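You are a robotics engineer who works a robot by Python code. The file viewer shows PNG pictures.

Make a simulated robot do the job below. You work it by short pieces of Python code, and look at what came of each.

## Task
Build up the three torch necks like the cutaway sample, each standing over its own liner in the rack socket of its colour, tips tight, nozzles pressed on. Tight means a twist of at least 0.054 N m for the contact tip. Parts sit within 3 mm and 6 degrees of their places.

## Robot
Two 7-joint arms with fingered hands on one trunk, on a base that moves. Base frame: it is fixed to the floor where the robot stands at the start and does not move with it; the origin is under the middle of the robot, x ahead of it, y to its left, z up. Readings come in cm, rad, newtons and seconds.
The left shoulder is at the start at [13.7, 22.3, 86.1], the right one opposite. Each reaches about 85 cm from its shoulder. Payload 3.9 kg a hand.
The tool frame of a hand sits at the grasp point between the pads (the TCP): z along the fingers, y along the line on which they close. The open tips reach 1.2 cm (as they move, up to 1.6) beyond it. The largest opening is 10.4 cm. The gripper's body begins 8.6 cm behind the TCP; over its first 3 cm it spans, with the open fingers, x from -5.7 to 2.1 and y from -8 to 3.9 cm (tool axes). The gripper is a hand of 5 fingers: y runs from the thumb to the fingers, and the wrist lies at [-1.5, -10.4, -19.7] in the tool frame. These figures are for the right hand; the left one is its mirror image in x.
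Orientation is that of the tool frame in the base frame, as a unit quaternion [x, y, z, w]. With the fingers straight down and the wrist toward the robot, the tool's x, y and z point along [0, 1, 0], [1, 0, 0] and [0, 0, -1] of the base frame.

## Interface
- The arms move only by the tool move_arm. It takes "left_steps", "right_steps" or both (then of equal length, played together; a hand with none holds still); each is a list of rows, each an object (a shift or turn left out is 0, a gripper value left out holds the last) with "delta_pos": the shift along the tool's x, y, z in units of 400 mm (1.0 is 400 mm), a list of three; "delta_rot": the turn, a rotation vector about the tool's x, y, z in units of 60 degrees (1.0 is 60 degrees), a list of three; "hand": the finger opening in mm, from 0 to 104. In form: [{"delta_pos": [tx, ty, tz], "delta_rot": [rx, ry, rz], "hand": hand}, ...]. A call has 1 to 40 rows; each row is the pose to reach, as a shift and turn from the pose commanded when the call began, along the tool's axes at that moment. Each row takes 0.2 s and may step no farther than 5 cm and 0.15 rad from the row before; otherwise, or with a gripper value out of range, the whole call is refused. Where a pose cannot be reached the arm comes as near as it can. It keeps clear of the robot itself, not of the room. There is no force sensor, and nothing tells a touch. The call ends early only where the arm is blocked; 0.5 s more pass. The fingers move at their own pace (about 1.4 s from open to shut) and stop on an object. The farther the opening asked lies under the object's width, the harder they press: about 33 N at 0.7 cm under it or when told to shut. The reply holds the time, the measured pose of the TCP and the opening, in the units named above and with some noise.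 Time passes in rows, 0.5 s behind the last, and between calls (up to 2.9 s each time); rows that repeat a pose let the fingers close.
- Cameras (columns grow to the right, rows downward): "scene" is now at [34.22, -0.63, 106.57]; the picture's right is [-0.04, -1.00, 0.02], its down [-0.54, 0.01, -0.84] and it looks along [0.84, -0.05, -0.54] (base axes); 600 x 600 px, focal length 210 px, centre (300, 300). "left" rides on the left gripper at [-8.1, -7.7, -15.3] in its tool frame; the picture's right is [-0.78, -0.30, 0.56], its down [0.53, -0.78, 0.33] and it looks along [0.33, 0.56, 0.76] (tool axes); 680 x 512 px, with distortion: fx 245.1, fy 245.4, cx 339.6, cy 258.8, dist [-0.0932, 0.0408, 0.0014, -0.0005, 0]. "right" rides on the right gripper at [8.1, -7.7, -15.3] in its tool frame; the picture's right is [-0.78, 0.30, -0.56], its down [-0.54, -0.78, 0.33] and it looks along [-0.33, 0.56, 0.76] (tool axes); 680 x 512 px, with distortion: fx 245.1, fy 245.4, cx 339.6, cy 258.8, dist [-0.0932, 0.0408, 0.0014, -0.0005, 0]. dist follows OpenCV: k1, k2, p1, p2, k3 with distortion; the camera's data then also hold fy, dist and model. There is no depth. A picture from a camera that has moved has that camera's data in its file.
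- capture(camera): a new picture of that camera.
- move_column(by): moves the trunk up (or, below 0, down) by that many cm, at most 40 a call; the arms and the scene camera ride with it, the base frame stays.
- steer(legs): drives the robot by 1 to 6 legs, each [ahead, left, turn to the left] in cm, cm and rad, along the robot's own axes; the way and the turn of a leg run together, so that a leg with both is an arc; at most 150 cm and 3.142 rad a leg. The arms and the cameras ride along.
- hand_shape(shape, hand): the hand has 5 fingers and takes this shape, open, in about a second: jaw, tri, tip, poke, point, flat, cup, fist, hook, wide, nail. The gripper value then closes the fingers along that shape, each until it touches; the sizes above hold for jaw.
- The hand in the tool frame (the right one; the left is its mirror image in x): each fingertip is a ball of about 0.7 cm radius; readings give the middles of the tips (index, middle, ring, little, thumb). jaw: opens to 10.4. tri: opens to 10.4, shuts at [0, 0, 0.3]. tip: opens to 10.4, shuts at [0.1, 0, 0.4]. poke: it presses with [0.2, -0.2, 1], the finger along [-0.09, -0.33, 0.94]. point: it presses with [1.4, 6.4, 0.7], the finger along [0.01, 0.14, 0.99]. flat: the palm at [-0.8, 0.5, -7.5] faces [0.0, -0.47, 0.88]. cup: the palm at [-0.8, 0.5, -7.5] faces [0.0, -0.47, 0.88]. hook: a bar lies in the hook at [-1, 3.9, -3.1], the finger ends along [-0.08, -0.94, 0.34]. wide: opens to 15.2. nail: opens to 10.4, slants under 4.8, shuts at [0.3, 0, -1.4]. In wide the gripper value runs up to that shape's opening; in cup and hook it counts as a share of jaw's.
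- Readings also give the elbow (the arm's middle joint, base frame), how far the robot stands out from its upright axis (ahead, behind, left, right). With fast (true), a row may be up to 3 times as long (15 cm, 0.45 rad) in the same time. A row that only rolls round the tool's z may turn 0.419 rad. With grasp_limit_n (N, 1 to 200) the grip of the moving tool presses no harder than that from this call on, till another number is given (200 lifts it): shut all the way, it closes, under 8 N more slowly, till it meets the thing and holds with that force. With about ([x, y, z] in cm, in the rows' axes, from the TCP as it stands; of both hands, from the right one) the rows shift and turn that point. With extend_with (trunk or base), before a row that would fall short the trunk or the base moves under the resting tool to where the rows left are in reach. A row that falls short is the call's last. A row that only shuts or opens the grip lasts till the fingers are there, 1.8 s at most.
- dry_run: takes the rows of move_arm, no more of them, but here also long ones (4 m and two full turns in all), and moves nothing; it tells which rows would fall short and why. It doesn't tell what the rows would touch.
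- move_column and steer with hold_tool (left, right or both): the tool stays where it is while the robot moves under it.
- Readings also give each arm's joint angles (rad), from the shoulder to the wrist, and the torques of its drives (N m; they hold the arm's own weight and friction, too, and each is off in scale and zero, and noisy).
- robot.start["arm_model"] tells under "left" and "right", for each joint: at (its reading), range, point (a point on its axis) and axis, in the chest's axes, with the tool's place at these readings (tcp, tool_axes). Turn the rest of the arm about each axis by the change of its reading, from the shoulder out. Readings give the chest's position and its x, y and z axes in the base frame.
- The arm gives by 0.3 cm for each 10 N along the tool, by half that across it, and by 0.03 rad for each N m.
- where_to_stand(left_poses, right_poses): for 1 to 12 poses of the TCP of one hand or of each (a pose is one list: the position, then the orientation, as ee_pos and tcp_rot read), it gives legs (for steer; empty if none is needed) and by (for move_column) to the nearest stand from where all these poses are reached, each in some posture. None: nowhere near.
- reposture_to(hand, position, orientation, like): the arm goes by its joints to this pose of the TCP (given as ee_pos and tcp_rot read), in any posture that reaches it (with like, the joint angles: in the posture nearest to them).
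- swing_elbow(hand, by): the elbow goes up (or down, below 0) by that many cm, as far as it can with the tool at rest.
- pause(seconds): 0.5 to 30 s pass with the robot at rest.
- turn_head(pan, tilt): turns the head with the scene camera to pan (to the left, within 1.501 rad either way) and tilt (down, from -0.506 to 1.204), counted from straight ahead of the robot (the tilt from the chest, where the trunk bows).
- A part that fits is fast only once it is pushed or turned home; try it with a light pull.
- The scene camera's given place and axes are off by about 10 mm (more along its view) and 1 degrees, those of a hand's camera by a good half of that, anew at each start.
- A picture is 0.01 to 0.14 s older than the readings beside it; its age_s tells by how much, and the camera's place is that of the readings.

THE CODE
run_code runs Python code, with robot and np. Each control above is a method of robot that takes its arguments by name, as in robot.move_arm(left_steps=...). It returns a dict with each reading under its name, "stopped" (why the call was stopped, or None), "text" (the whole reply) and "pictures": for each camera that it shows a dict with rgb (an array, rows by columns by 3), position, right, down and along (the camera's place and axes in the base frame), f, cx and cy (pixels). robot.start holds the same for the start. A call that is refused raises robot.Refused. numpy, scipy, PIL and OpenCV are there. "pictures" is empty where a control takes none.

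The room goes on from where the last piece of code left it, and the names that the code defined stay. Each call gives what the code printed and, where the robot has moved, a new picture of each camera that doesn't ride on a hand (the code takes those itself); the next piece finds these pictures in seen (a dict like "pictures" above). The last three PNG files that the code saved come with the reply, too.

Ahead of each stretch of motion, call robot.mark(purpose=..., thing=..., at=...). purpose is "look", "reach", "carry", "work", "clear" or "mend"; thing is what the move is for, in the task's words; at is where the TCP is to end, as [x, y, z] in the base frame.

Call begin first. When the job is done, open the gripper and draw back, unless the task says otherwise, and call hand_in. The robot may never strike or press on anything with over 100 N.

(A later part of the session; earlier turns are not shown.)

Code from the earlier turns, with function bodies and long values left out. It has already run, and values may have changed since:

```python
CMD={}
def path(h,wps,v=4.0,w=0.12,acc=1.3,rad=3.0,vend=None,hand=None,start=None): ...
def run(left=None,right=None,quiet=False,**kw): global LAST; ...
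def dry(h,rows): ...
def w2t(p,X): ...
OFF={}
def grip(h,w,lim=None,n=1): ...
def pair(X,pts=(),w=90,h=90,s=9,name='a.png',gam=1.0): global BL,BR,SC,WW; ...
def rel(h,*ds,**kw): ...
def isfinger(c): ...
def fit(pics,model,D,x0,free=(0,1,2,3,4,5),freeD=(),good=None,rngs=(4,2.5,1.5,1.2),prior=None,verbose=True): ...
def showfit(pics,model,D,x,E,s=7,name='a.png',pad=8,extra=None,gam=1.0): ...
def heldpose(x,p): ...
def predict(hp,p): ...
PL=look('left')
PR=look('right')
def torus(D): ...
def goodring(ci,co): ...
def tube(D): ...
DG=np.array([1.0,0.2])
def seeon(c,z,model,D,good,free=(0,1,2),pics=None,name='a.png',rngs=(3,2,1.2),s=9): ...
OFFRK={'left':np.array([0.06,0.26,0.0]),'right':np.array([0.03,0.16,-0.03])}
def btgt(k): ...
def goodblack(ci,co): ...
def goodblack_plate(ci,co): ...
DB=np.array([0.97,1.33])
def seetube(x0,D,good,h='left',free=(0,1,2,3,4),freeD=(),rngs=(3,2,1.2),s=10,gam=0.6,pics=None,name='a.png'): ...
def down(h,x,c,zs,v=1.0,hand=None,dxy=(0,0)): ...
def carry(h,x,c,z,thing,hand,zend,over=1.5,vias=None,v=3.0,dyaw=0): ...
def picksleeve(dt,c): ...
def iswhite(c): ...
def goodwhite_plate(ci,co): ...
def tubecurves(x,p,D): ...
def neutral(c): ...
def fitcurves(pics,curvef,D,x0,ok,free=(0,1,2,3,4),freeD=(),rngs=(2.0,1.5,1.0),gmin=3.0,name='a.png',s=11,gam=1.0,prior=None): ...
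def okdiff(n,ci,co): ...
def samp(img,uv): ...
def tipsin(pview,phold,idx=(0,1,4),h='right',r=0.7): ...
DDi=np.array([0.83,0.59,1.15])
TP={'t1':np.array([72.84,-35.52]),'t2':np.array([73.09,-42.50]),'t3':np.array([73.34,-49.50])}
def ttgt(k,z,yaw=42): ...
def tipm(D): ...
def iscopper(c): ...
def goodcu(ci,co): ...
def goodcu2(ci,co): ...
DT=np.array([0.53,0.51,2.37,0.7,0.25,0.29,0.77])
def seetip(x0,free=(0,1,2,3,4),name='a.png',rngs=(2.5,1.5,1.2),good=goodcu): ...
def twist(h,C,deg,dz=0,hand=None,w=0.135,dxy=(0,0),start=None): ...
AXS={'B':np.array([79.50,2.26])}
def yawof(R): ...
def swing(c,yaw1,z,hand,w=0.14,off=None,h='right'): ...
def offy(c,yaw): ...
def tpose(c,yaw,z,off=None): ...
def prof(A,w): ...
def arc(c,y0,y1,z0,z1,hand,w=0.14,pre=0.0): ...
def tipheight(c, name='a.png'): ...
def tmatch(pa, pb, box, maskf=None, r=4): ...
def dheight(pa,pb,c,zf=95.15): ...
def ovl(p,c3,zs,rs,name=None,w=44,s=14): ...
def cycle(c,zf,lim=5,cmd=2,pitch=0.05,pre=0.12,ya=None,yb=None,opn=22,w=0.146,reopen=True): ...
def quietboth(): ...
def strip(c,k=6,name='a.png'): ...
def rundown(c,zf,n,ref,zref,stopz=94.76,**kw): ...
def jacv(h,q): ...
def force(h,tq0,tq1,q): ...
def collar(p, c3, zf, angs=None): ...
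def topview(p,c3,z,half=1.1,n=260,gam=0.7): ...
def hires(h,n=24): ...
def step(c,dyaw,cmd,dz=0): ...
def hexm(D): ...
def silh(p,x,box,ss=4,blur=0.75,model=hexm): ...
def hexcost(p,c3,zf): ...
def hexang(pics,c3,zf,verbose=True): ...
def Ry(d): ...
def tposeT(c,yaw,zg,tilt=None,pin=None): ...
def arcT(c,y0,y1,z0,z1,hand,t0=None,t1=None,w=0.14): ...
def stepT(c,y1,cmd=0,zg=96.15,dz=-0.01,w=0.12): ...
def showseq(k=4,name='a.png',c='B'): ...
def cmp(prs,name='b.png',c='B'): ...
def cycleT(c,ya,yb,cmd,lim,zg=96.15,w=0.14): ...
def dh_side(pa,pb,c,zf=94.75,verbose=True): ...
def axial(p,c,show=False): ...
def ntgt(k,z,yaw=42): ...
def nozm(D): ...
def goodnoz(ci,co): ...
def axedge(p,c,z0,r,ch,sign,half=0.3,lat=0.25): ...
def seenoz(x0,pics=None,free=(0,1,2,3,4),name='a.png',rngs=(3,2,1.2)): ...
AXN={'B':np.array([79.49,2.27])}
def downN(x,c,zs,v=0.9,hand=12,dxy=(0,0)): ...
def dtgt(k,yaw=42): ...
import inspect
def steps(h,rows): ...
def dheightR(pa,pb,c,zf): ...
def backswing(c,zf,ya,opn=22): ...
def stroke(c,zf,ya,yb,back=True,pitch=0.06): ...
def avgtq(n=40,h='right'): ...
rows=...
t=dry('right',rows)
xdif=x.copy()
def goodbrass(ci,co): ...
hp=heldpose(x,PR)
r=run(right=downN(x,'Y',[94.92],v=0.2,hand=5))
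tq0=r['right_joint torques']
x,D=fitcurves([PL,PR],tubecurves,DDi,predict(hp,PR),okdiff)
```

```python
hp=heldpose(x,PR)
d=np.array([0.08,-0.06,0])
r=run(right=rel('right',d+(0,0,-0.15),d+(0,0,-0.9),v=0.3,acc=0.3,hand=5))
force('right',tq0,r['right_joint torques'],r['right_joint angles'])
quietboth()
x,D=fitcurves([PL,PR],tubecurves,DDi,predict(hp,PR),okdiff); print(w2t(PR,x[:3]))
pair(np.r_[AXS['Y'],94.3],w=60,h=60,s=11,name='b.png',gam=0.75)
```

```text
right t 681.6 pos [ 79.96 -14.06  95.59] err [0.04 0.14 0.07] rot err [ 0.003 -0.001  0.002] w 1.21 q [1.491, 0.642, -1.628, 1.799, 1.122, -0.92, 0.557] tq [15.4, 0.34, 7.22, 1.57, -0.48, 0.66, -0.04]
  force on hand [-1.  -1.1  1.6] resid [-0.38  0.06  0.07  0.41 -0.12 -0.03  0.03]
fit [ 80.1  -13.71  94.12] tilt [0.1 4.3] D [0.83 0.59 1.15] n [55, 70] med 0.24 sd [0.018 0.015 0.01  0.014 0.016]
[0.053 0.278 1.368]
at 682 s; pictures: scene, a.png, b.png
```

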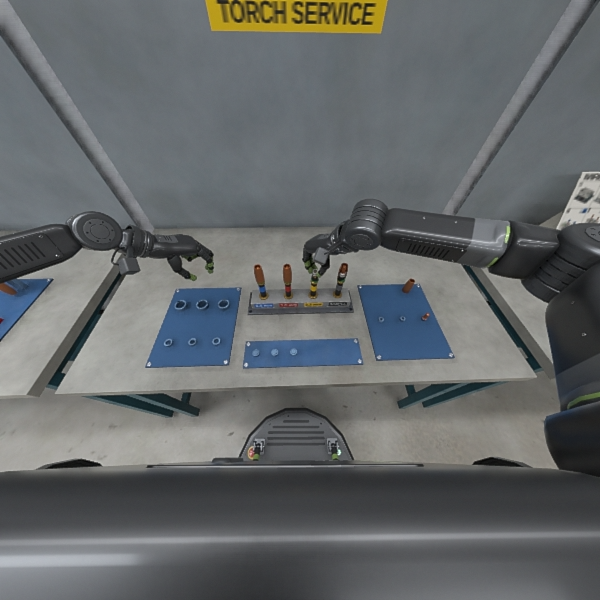

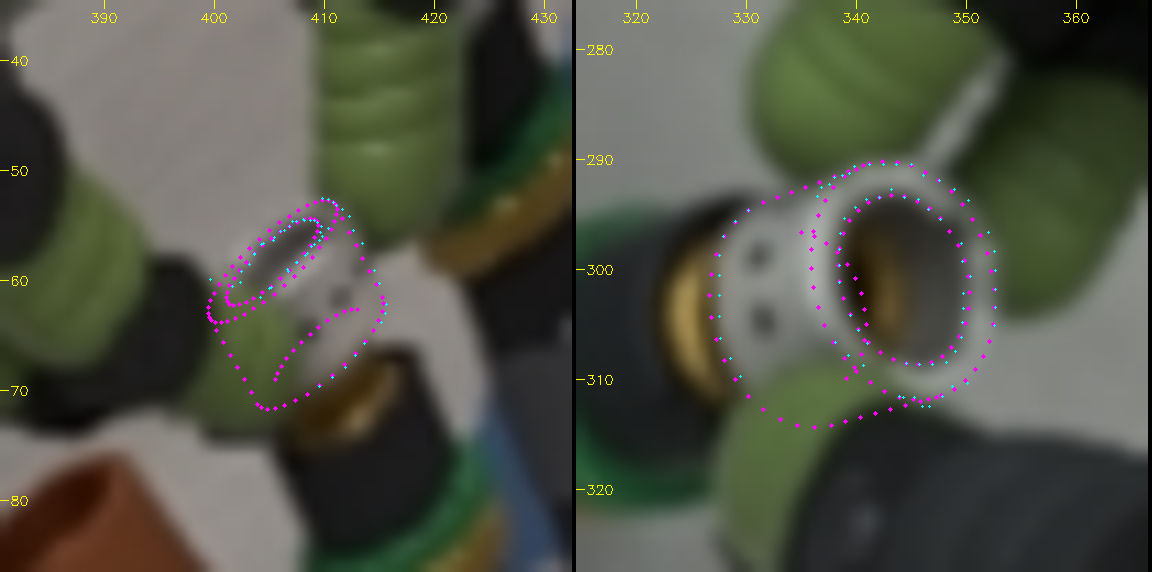

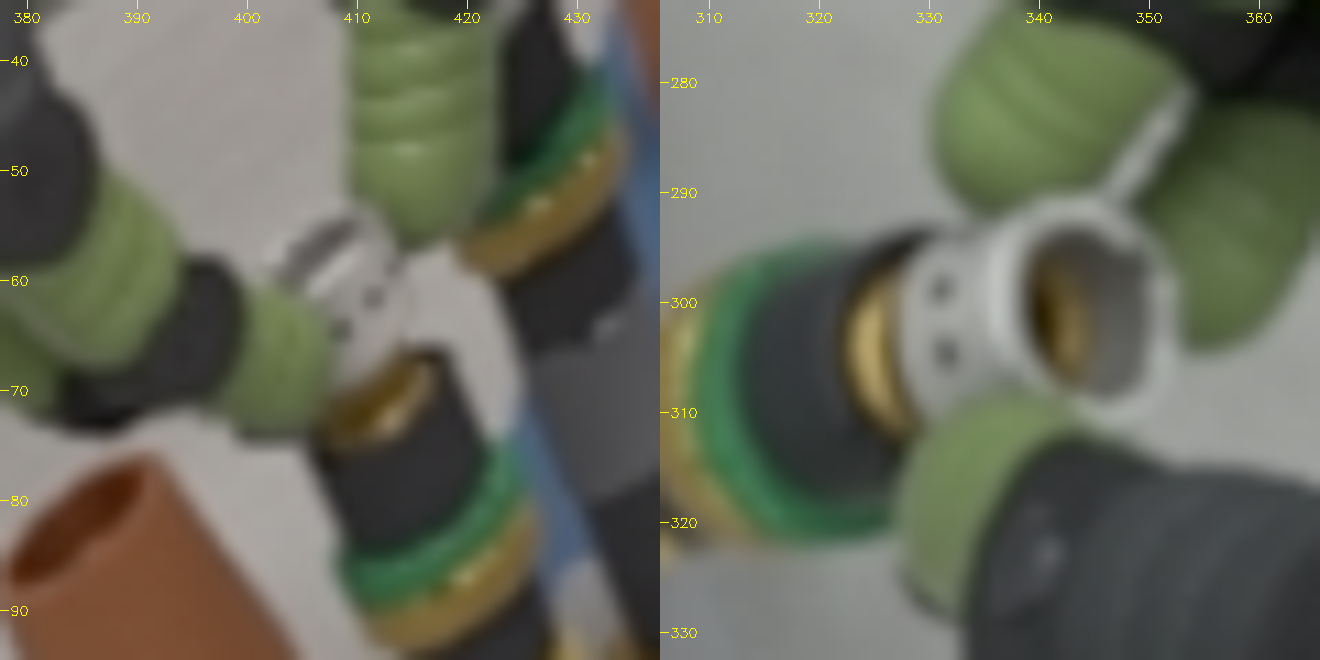

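```python
r=run(right=rel('right',(0,0,-0.72),v=0.3,acc=0.3,hand=5))
force('right',tq0,r['right_joint torques'],r['right_joint angles'])
quietboth()
x,D=fitcurves([PL,PR],tubecurves,DDi,predict(hp,PR),okdiff,name='c.png'); print(w2t(PR,x[:3]))
if x[2]<93.65:
    robot.mark(purpose='clear',thing='diffuser of the yellow torch',at=[79.9,-14.0,98.5])
    r=grip('right',25)
    quietboth(); x,D=fitcurves([PL,PR],tubecurves,DDi,np.r_[AXS['Y'],93.5,0,0,0],okdiff)
    print(axial(PL,'Y'),axial(PR,'Y'))
pair(np.r_[AXS['Y'],94.0],w=60,h=60,s=11,name='b.png',gam=0.75)
```

```text
right t 682.8 pos [ 79.92 -14.1   94.97] err [-0.    0.1   0.17] rot err [ 0.005 -0.002  0.002] w 1.21 q [1.477, 0.641, -1.632, 1.794, 1.107, -0.909, 0.56] tq [15.16, 0.28, 6.55, 1.43, -0.3, 0.43, -0.12]
  force on hand [-0.2 -0.4  2.4] resid [-0.02 -0.25 -0.    0.21 -0.05 -0.01 -0.03]
fit [ 80.18 -13.73  93.47] tilt [-2.2 -1.2] D [0.83 0.59 1.15] n [41, 78] med 0.22 sd [0.015 0.015 0.014 0.015 0.012]
[-0.024  0.317  1.32 ]
right t 684.3 pos [ 79.93 -14.11  94.75] err [ 0.01  0.09 -0.05] rot err [ 0.003 -0.001  0.002] w 2.67 q [1.475, 0.641, -1.634, 1.794, 1.105, -0.909, 0.56] tq [16.25, 0.57, 7.3, 1.75, -0.4, 0.61, -0.06]
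  tips [0.87, 1.96, 0.38] [-0.75, 2.04, 0.41] [-0.04, -1.98, 0.19]
fit [ 80.12 -13.7   93.47] tilt [-0.1 -0.5] D [0.83 0.59 1.15] n [57, 85] med 0.25 sd [0.014 0.013 0.012 0.013 0.01 ]
[97.345 93.435 92.1  ] [96.92 93.53 92.1 ]
at 684 s; pictures: scene, c.png, a.png, b.png
```

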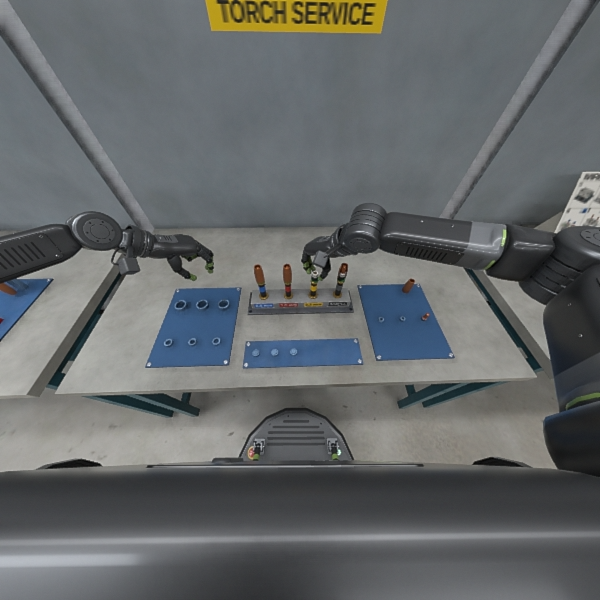

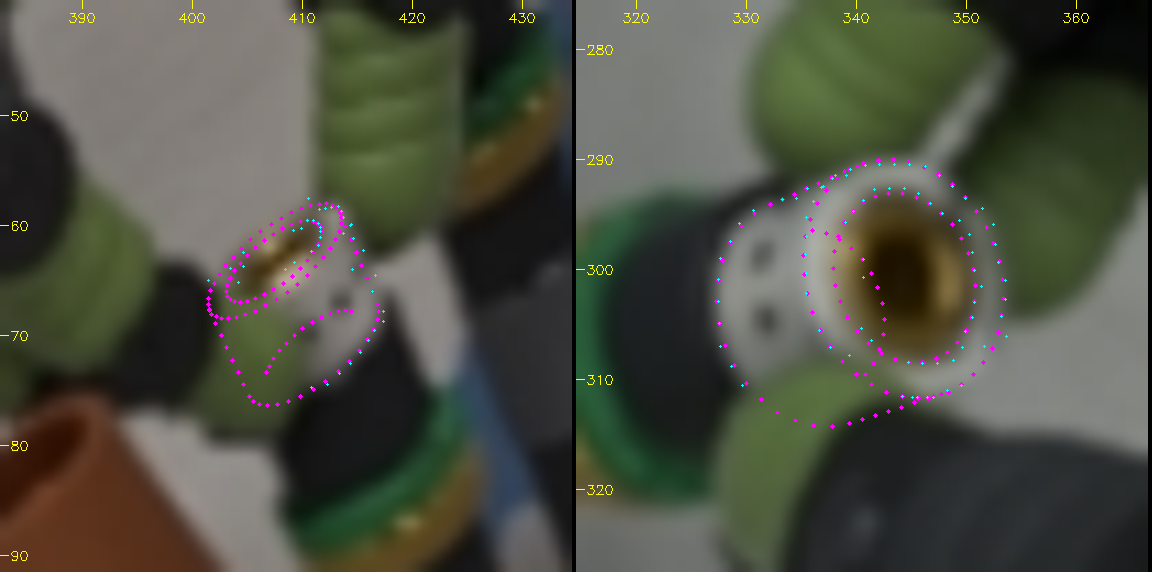

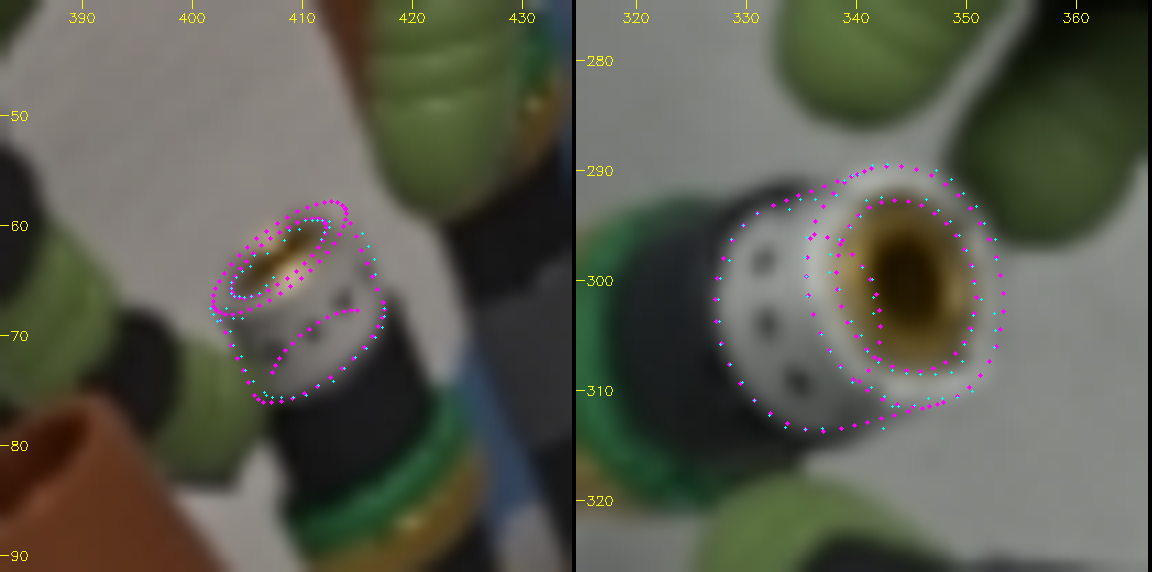

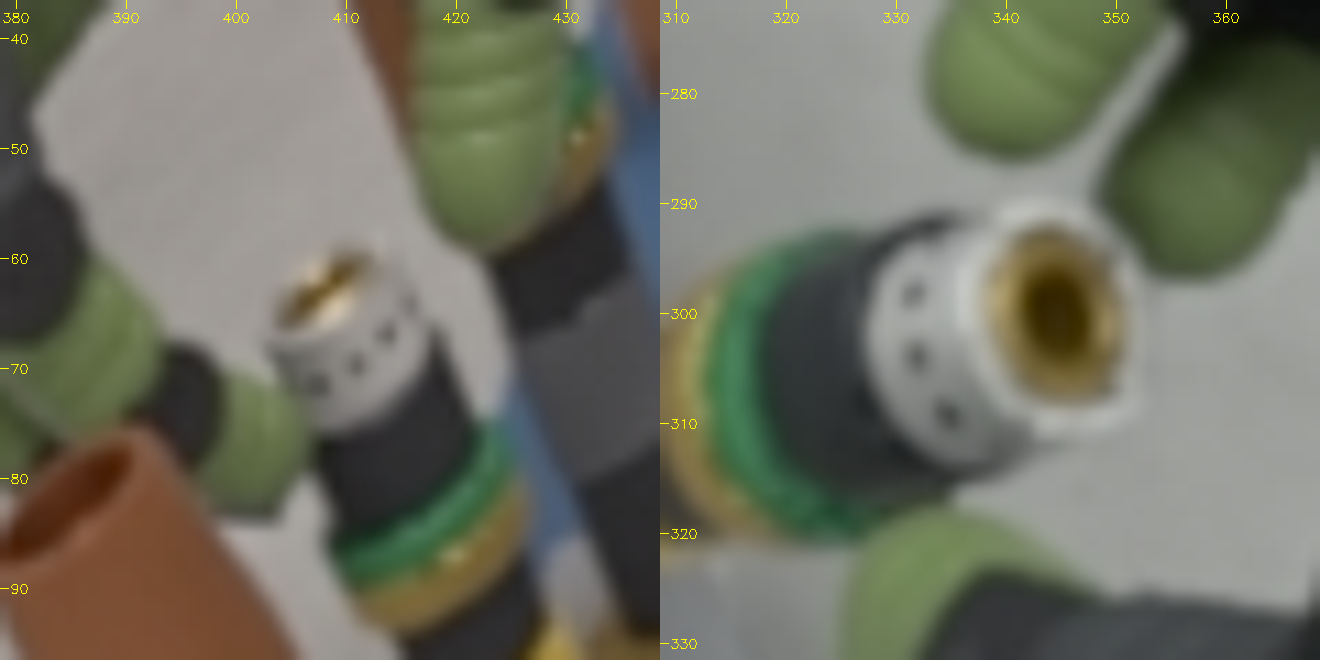

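```python
AXS['Y']=np.array([80.12,-13.71]); AXN['Y']=AXS['Y'].copy()
T=ttgt('t3',83.2); Pg=T-np.array([0,0.06,-0.04]); P0,R0=CMD['right']
rows=path('right',[(P0+(0,0,3.2),42),(np.array([74.5,-17,99]),42),(np.array([72.5,-27,97]),42),(Pg+(-0.3,4,7),42),(Pg+(0,0,3.8),42),(Pg+(0,0,2.2),42)],v=4,acc=0.9,rad=2.0,hand=25)
print(np.array([r_[0] for r_ in rows]).round(1).tolist()); t=dry('right',rows); print(t)
if t.startswith('every'):
    robot.mark(purpose='reach',thing='contact tip for the yellow torch',at=[float(v) for v in Pg])
    r=run(right=rows)
    OFF['right']=np.array(r['right_ee_pos'])-CMD['right'][0]
    quietboth()
    Dt=DT*np.array([1,1,1,1,1,1,0.05])
    x,D,E=fit([PR],tipm,Dt,np.r_[TP['t3'],81.3,0,0,0],free=(0,1),good=goodcu2,rngs=(4,2.5,1.5,1.2))
    showfit([PR],tipm,D,x,E,s=12,pad=25,gam=0.8)
    bt=w2t(PR,x[:3]); print(bt); xt=x
```

```text
[[79.9, -14.2, 95.4], [79.9, -14.2, 96.8], [78.8, -14.8, 98.1], [76.1, -16.2, 98.7], [74.1, -19.0, 98.6], [73.4, -22.7, 97.9], [72.6, -26.5, 97.1], [72.6, -30.2, 95.8], [72.6, -33.9, 94.5], [72.7, -37.5, 93.2], [72.8, -41.2, 91.8], [72.8, -44.8, 90.5], [73.0, -47.5, 88.8], [73.1, -49.1, 87.3], [73.1, -49.6, 86.0], [73.1, -49.6, 85.4]]
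every row is in reach
right fingertips at the last pose, as now bent (base frame): [[74.0, -47.6, 85.0], [75.2, -48.9, 85.0], [74.2, -52.0, 91.1], [74.9, -52.9, 91.8], [71.7, -50.9, 85.2]]
right t 688.6 pos [ 73.15 -49.7   85.53] err [ 0.01 -0.06  0.09] rot err [-0.002  0.001 -0.001] w 2.68 q [1.229, 1.375, -1.672, 1.602, 1.991, -0.595, -0.829] tq [9.87, 4.52, 6.62, 1.79, 0.13, 0.54, -0.02]
fit [ 73.46 -49.53  81.3 ] tilt/yaw deg [0. 0. 0.] n [26] med res 0.19 sd [0.013 0.009] 
[-0.25   0.232  4.104]
at 689 s; pictures: scene, a.png
```

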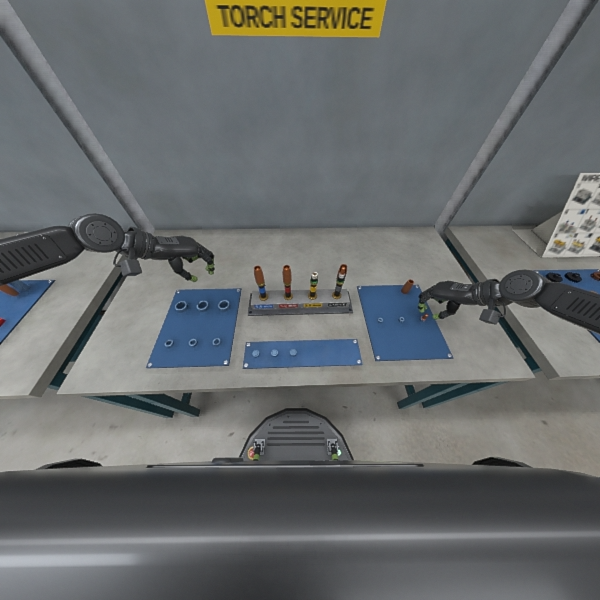

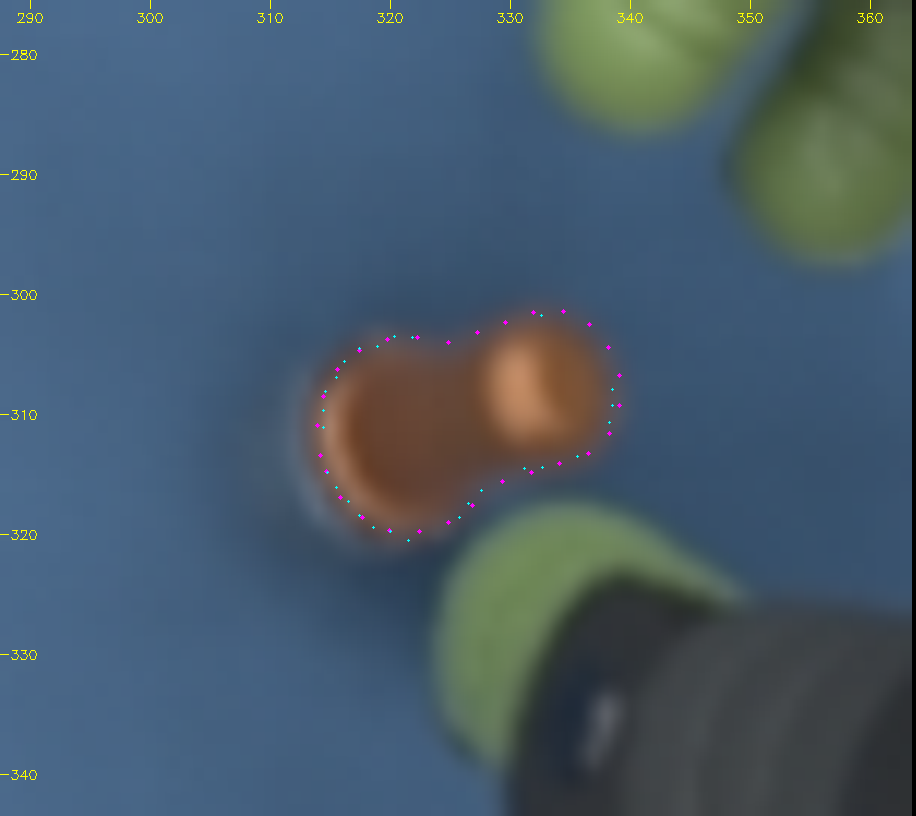

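```python
R=CMD['right'][1]; d=R@np.r_[bt[:2]-np.array([-0.08,0.24]),0]; print(d)
r=run(right=rel('right',d+(0,0,-0.8),d+(0,0,-2.25),v=0.8,acc=0.45,hand=25),quiet=True)
r=grip('right',3,5,n=2)
quietboth()
x,D,E=fit([PR],tipm,Dt,np.r_[xt[:2],81.3,0,0,0],free=(0,1),good=goodcu2,rngs=(2.5,1.5,1.2))
showfit([PR],tipm,D,x,E,s=12,pad=25,gam=0.8,name='b.png'); print(w2t(PR,x[:3]))
if r['right_width']<0.8:
    robot.mark(purpose='carry',thing='contact tip for the yellow torch',at=[80.0,-13.8,97.0])
    r=run(right=rel('right',(0,0,2),v=0.7,acc=0.4,hand=3))
    OFF['right']=np.array(r['right_ee_pos'])-CMD['right'][0]
    quietboth()
    x,D,E=fit([PR],tipm,DT,np.r_[x[:2],83.3,0,0,0],free=(0,1,3,4),good=goodcu2,rngs=(2.5,1.5,1.2))
    showfit([PR],tipm,D,x,E,s=12,pad=25,gam=0.8); print(w2t(PR,x[:3]),r['right_fingertips'])
```

```text
[ 0.108 -0.132  0.   ]
right t 691.9 pos [ 73.25 -49.72  83.12] err [-0.    0.05 -0.07] rot err [-0.002  0.001 -0.001] w 0.5 q [1.171, 1.34, -1.67, 1.553, 2.037, -0.553, -0.894] tq [9.76, 5.57, 6.63, 1.61, 0.2, 0.45, -0.06]
  tips [0.76, 0.92, 0.39] [-0.78, 0.71, 0.36] [0.08, -0.98, 0.3]
fit [ 73.42 -49.49  81.3 ] tilt/yaw deg [0. 0. 0.] n [20] med res 0.25 sd [0.013 0.011] 
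[-0.033  0.227  1.771]
right t 693.2 pos [ 73.2  -49.71  85.28] err [-0.05  0.06  0.09] rot err [-0.001  0.003 -0.001] w 0.49 q [1.208, 1.368, -1.653, 1.59, 1.998, -0.597, -0.841] tq [9.78, 5.42, 6.98, 1.66, 0.2, 0.42, -0.06]
fit [ 73.5  -49.57  83.3 ] tilt/yaw deg [-1.46  0.17  0.  ] n [24] med res 0.19 sd [0.019 0.018 0.012 0.012] 
[-0.108  0.226  1.833] [[0.76, 0.92, 0.39], [-0.78, 0.71, 0.36], [-2.5, -0.52, -6.43], [-3.6, -0.58, -6.87], [0.08, -0.98, 0.3]]
at 693 s; pictures: scene, b.png, a.png
```

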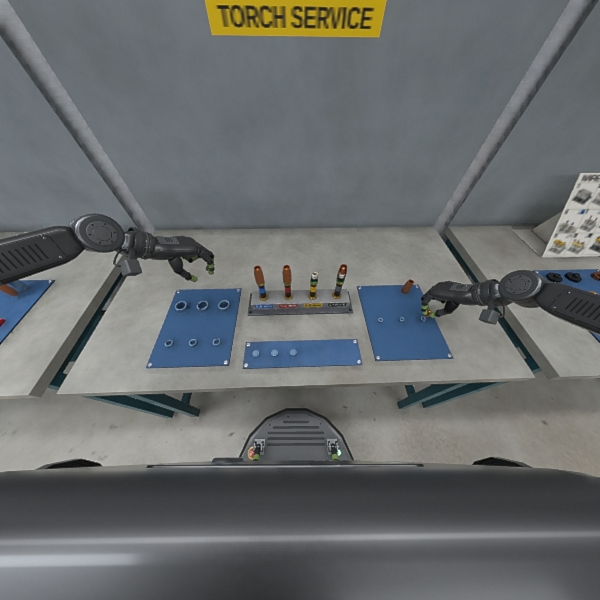

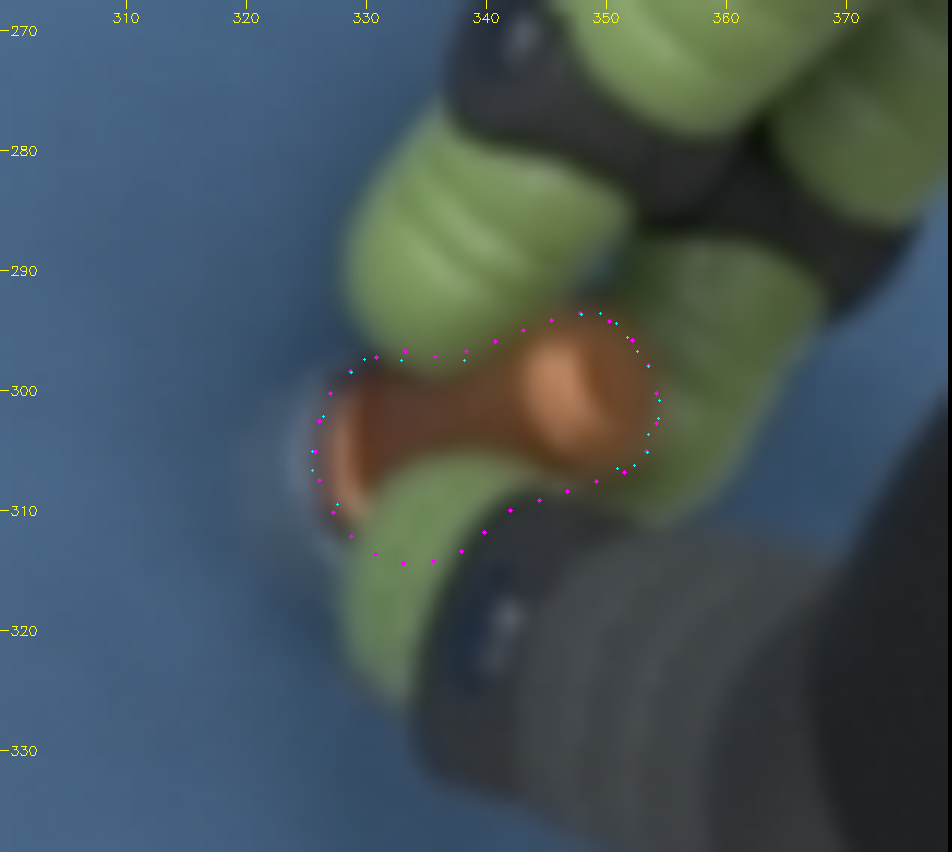

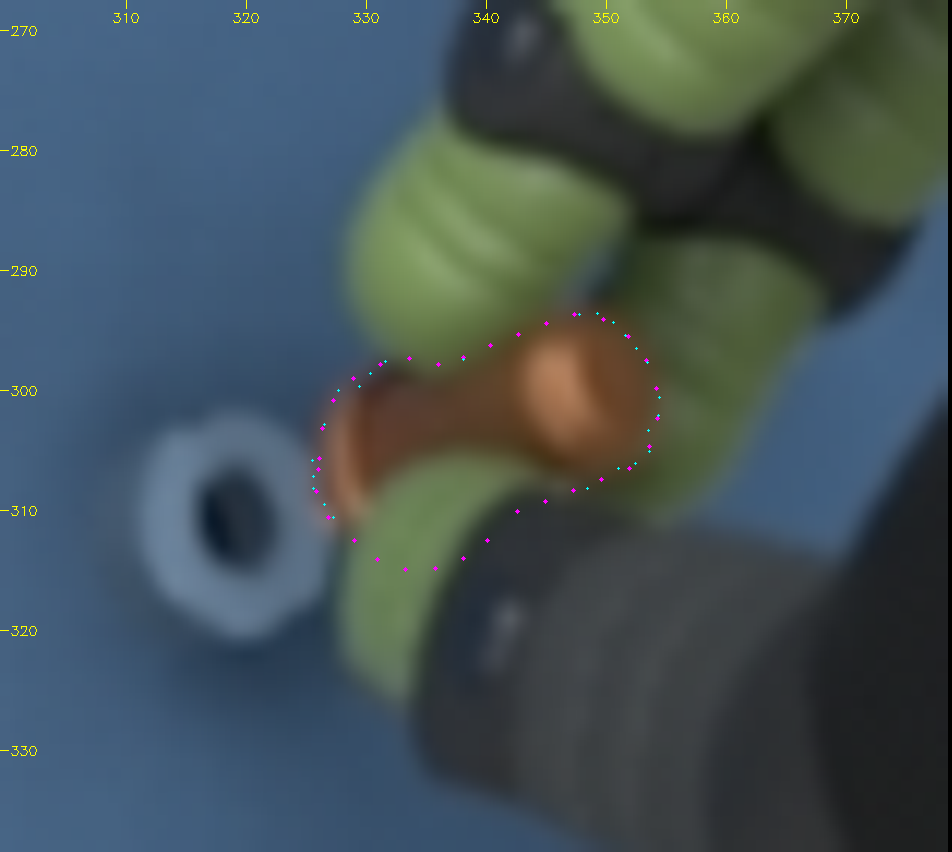

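```python
x[3:5]*=0.5
hp=heldpose(x,PR)
OFFRK['right']=np.array([-0.02,0.14,0.0])
rows=carry('right',x,'Y',96.0,'contact tip for the yellow torch',3,97.0,over=0.9,vias=lambda P0,R0,Pt,Rt:[(P0+(0,2.5,4.5),R0),(np.array([73.2,-28,96.5]),Rt),(np.array([74.8,-17.5,99.5]),Rt),(Pt+(-1.5,-0.8,1.3),Rt)],v=4)
t=dry('right',rows); print(t)
if t.startswith('every'):
    r=run(right=rows)
    OFF['right']=np.array(r['right_ee_pos'])-CMD['right'][0]
    quietboth(); tq0=r['right_joint torques']
    x=seetip(predict(hp,PR))
    xdf,D=fitcurves([PL,PR],tubecurves,DDi,np.r_[AXS['Y'],93.5,0,0,0],okdiff,free=(0,1),name='c.png')
    pair(np.r_[AXS['Y'],95.6],w=60,h=60,s=11,name='b.png',gam=0.75)
```

```text
[[73.3, -49.5, 85.7], [73.3, -48.9, 86.8], [73.3, -47.9, 88.6], [73.2, -45.8, 90.2], [73.2, -42.5, 91.4], [73.2, -38.8, 92.7], [73.2, -35.1, 94.0], [73.2, -31.5, 95.3], [73.3, -27.8, 96.5], [73.8, -24.1, 97.6], [74.4, -20.4, 98.7], [75.3, -17.2, 99.4], [77.4, -15.5, 99.2], [79.0, -14.4, 98.9], [79.7, -14.0, 98.2], [79.9, -13.9, 97.8]]
every row is in reach
right fingertips at the last pose, as now bent (base frame): [[80.0, -12.7, 97.4], [81.0, -14.0, 97.5], [81.2, -16.2, 104.2], [81.9, -17.1, 104.7], [79.2, -14.6, 97.5]]
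right t 697.4 pos [ 79.93 -13.79  97.85] err [0.02 0.15 0.02] rot err [-0.004  0.002 -0.003] w 0.49 q [1.527, 0.654, -1.621, 1.801, 1.192, -0.909, 0.543] tq [15.62, 0.56, 7.63, 1.65, -0.41, 0.76, -0.1]
fit [ 80.08 -13.69  95.98] tilt/yaw deg [-2.86  0.91  0.13] n [19, 5] med res 0.12 sd [0.015 0.015 0.015 0.019 0.019] 
  flange in tool [-0.09  0.14  1.8 ]
fit [ 80.06 -13.69  93.5 ] tilt [0. 0.] D [0.83 0.59 1.15] n [54, 61] med 0.25 sd [0.009 0.008]
at 697 s; pictures: scene, a.png, c.png, b.png
```

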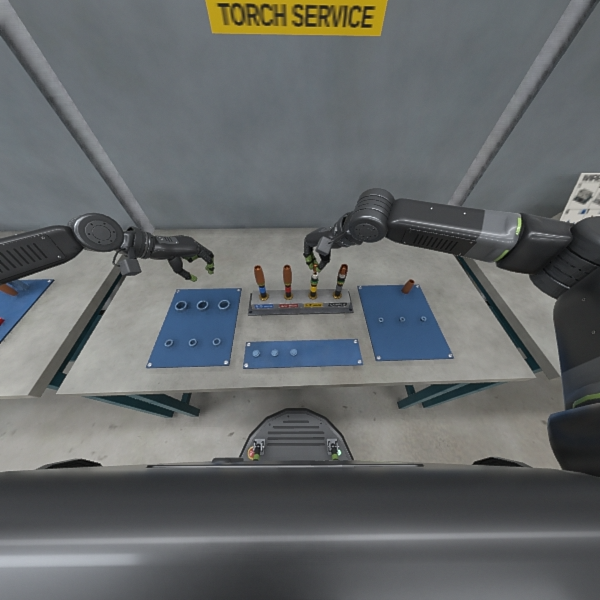

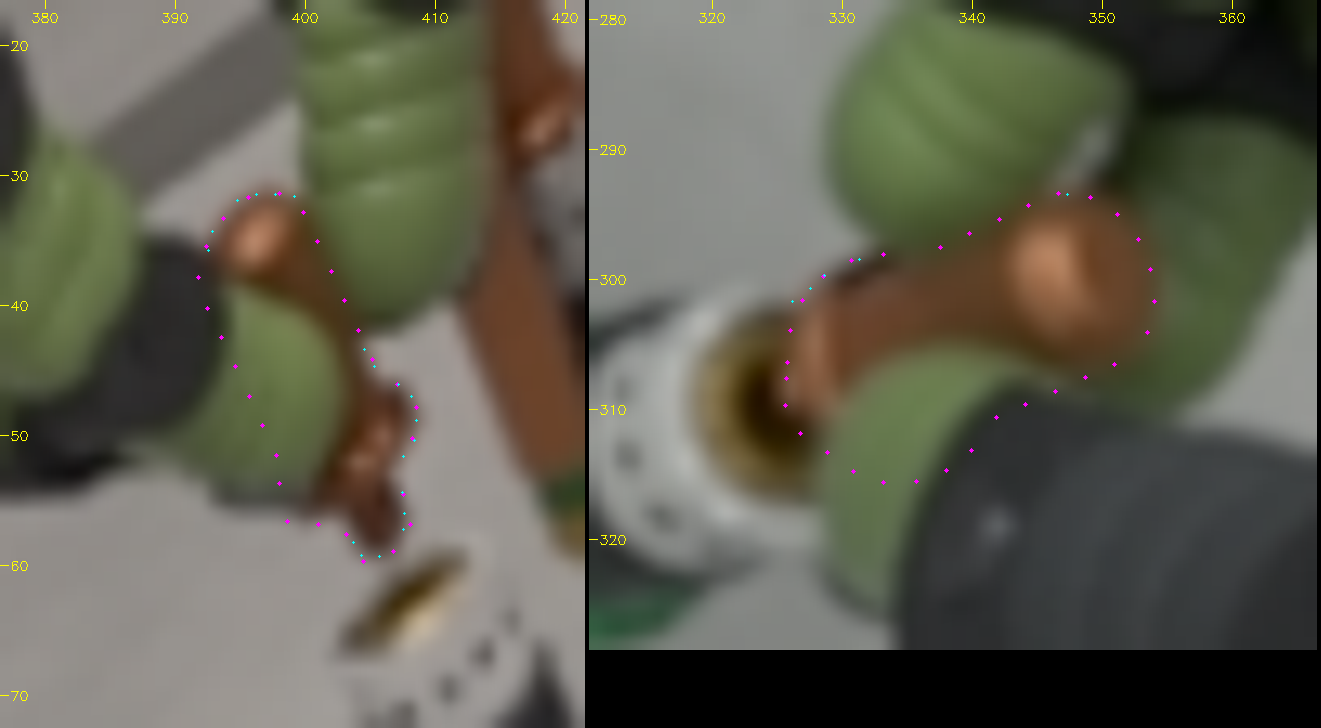

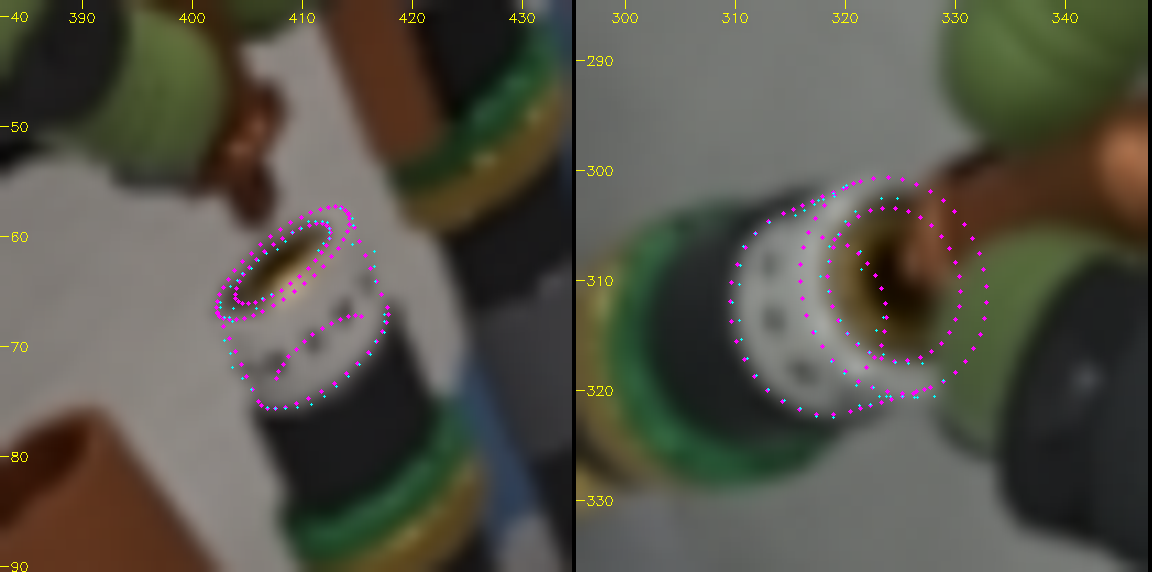

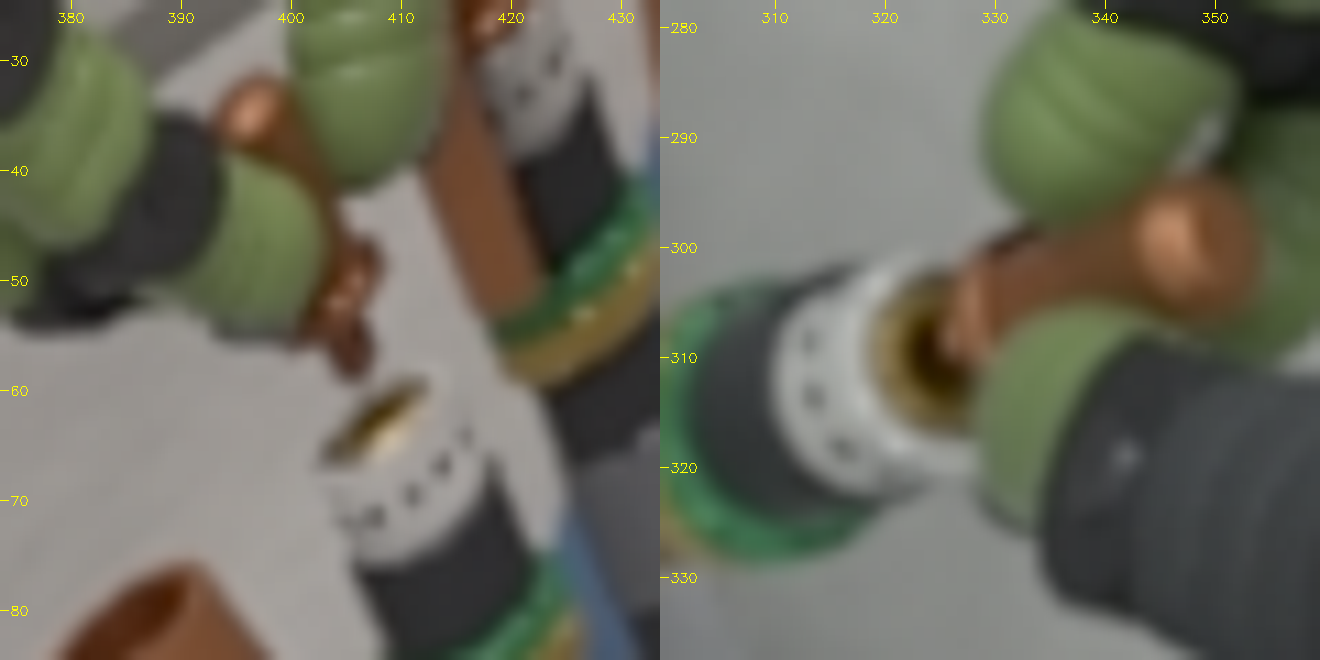

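```python
AXS['Y']=np.array([80.10,-13.70]); AXN['Y']=AXS['Y'].copy()
x[3:5]*=0.6; hp=heldpose(x,PR)
r=run(right=downN(x,'Y',[95.8,95.32],v=0.25,hand=3))
OFF['right']=np.array(r['right_ee_pos'])-CMD['right'][0]
force('right',tq0,r['right_joint torques'],r['right_joint angles'])
quietboth(); tq0=r['right_joint torques']
x=seetip(predict(hp,PR))
pair(np.r_[AXS['Y'],95.3],w=60,h=60,s=11,name='b.png',gam=0.75)
```

```text
right t 698.3 pos [ 79.86 -13.91  97.24] err [-0.05  0.1   0.07] rot err [-0.007  0.004 -0.001] w 0.49 q [1.504, 0.67, -1.618, 1.808, 1.171, -0.874, 0.546] tq [15.69, 0.39, 7.45, 1.46, -0.44, 0.73, -0.02]
  force on hand [-0.3 -0.2  0.5] resid [ 0.22 -0.1  -0.07 -0.12 -0.01 -0.04  0.08]
fit [ 80.11 -13.69  95.4 ] tilt/yaw deg [-4.76 -2.71  0.2 ] n [14, 5] med res 0.13 sd [0.02  0.016 0.021 0.03  0.033] 
  flange in tool [-0.09  0.15  1.72]
at 698 s; pictures: scene, a.png, b.png
```

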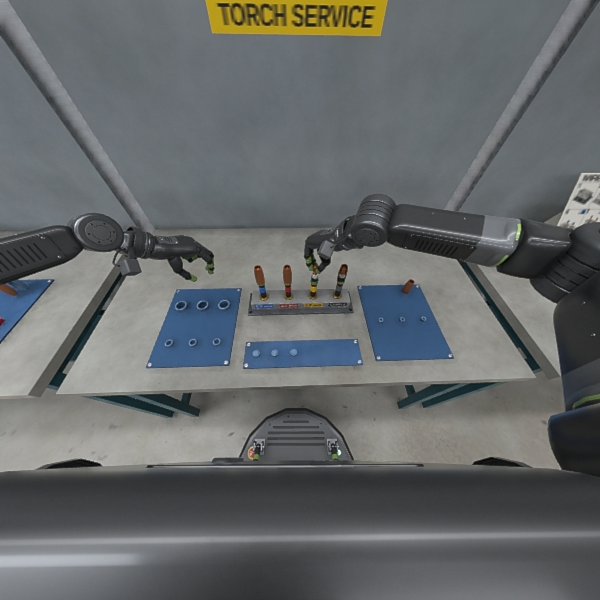

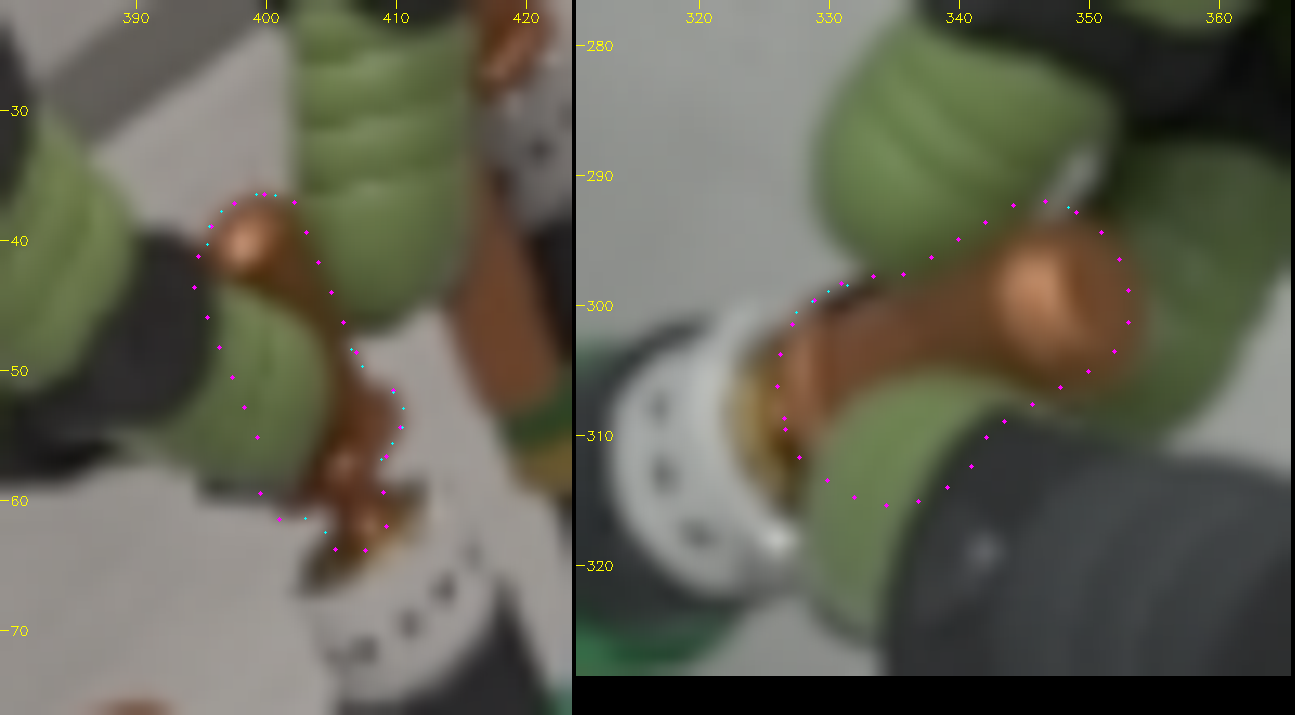

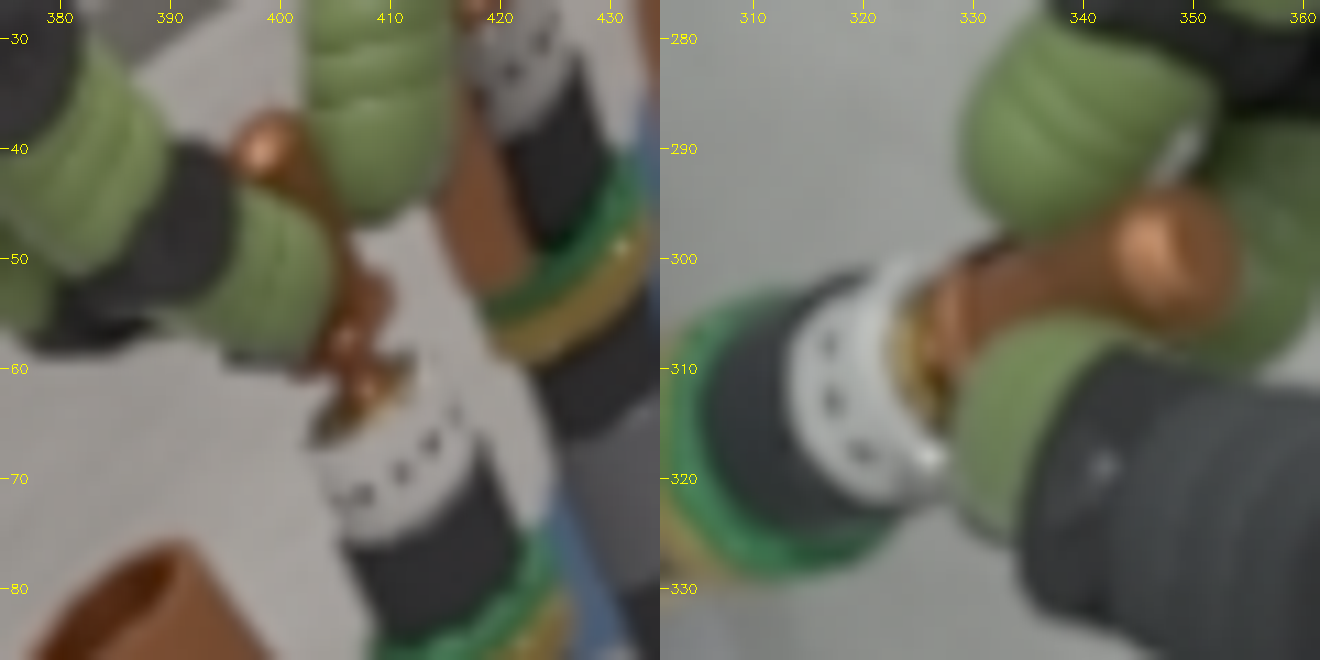

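```python
x=seetip(predict(hp,PR),good=goodcu2)
```

```text
fit [ 80.03 -13.68  95.35] tilt/yaw deg [-0.49  2.34  0.2 ] n [21, 25] med res 0.24 sd [0.017 0.013 0.014 0.009 0.012] 
  flange in tool [-0.04  0.1   1.78]
at 698 s; pictures: a.png
```

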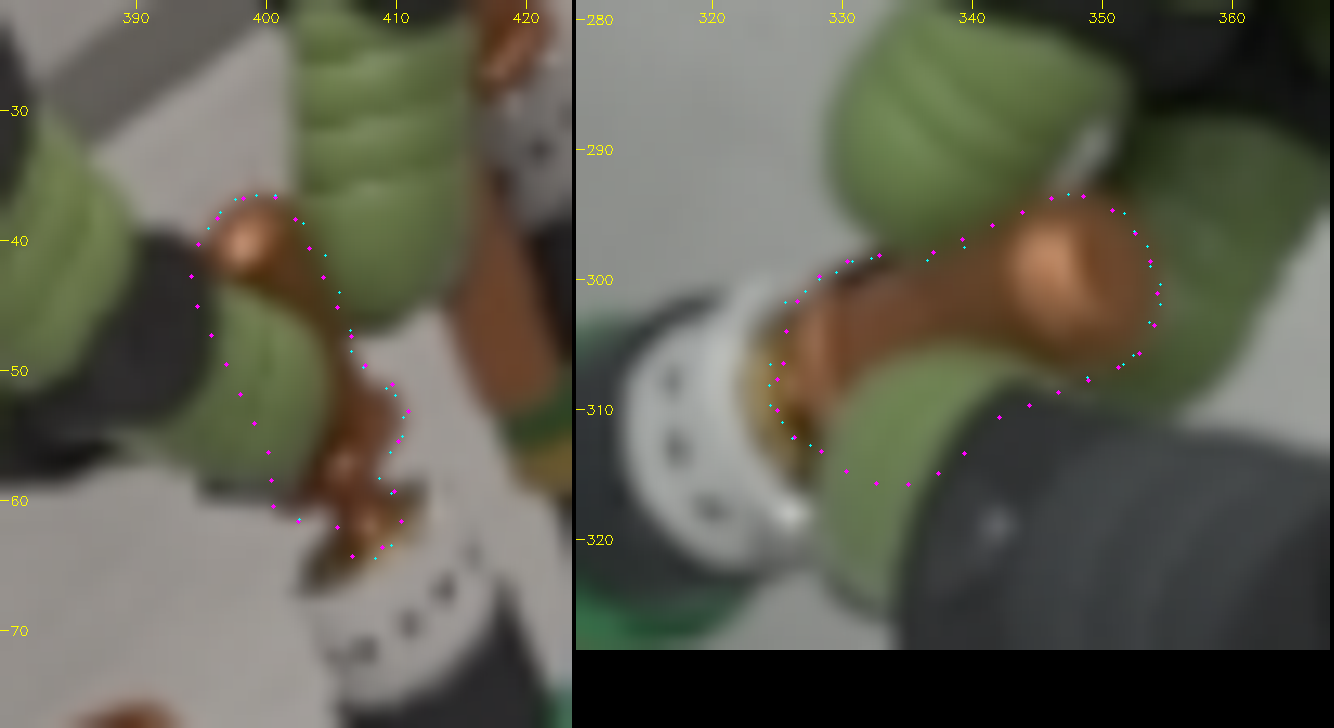

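```python
r=run(right=rel('right',(0.02,-0.01,-0.45),v=0.2,acc=0.2,hand=3),grasp_limit_n=5)
force('right',tq0,r['right_joint torques'],r['right_joint angles'])
quietboth()
x=seetip(np.r_[AXS['Y'],95.16,0,0,0],good=goodcu2)
pair(np.r_[AXS['Y'],95.3],w=60,h=60,s=11,name='b.png',gam=0.75)
print(dry('right',twist('right',AXS['Y'],-100,dz=0.0,hand=3,w=0.11)))
```

```text
right t 699.0 pos [ 79.99 -13.9   96.83] err [0.06 0.12 0.11] rot err [-0.006  0.001  0.002] w 0.67 q [1.497, 0.67, -1.62, 1.806, 1.164, -0.869, 0.546] tq [14.6, -0.09, 6.74, 1.21, -0.41, 0.58, -0.07]
  force on hand [-0.5 -0.5  2.3] resid [-0.09 -0.37  0.13 -0.09  0.02 -0.02 -0.03]
fit [ 80.14 -13.75  95.12] tilt/yaw deg [-0.53  0.06  0.  ] n [13, 26] med res 0.16 sd [0.023 0.013 0.015 0.008 0.013] 
  flange in tool [-0.16  0.13  1.73]
every row is in reach
right fingertips at the last pose, as now bent (base frame): [[81.2, -14.0, 96.4], [79.6, -14.7, 96.4], [77.4, -14.5, 103.0], [76.4, -15.0, 103.5], [79.5, -12.9, 96.5]]
at 699 s; pictures: scene, a.png, b.png
```

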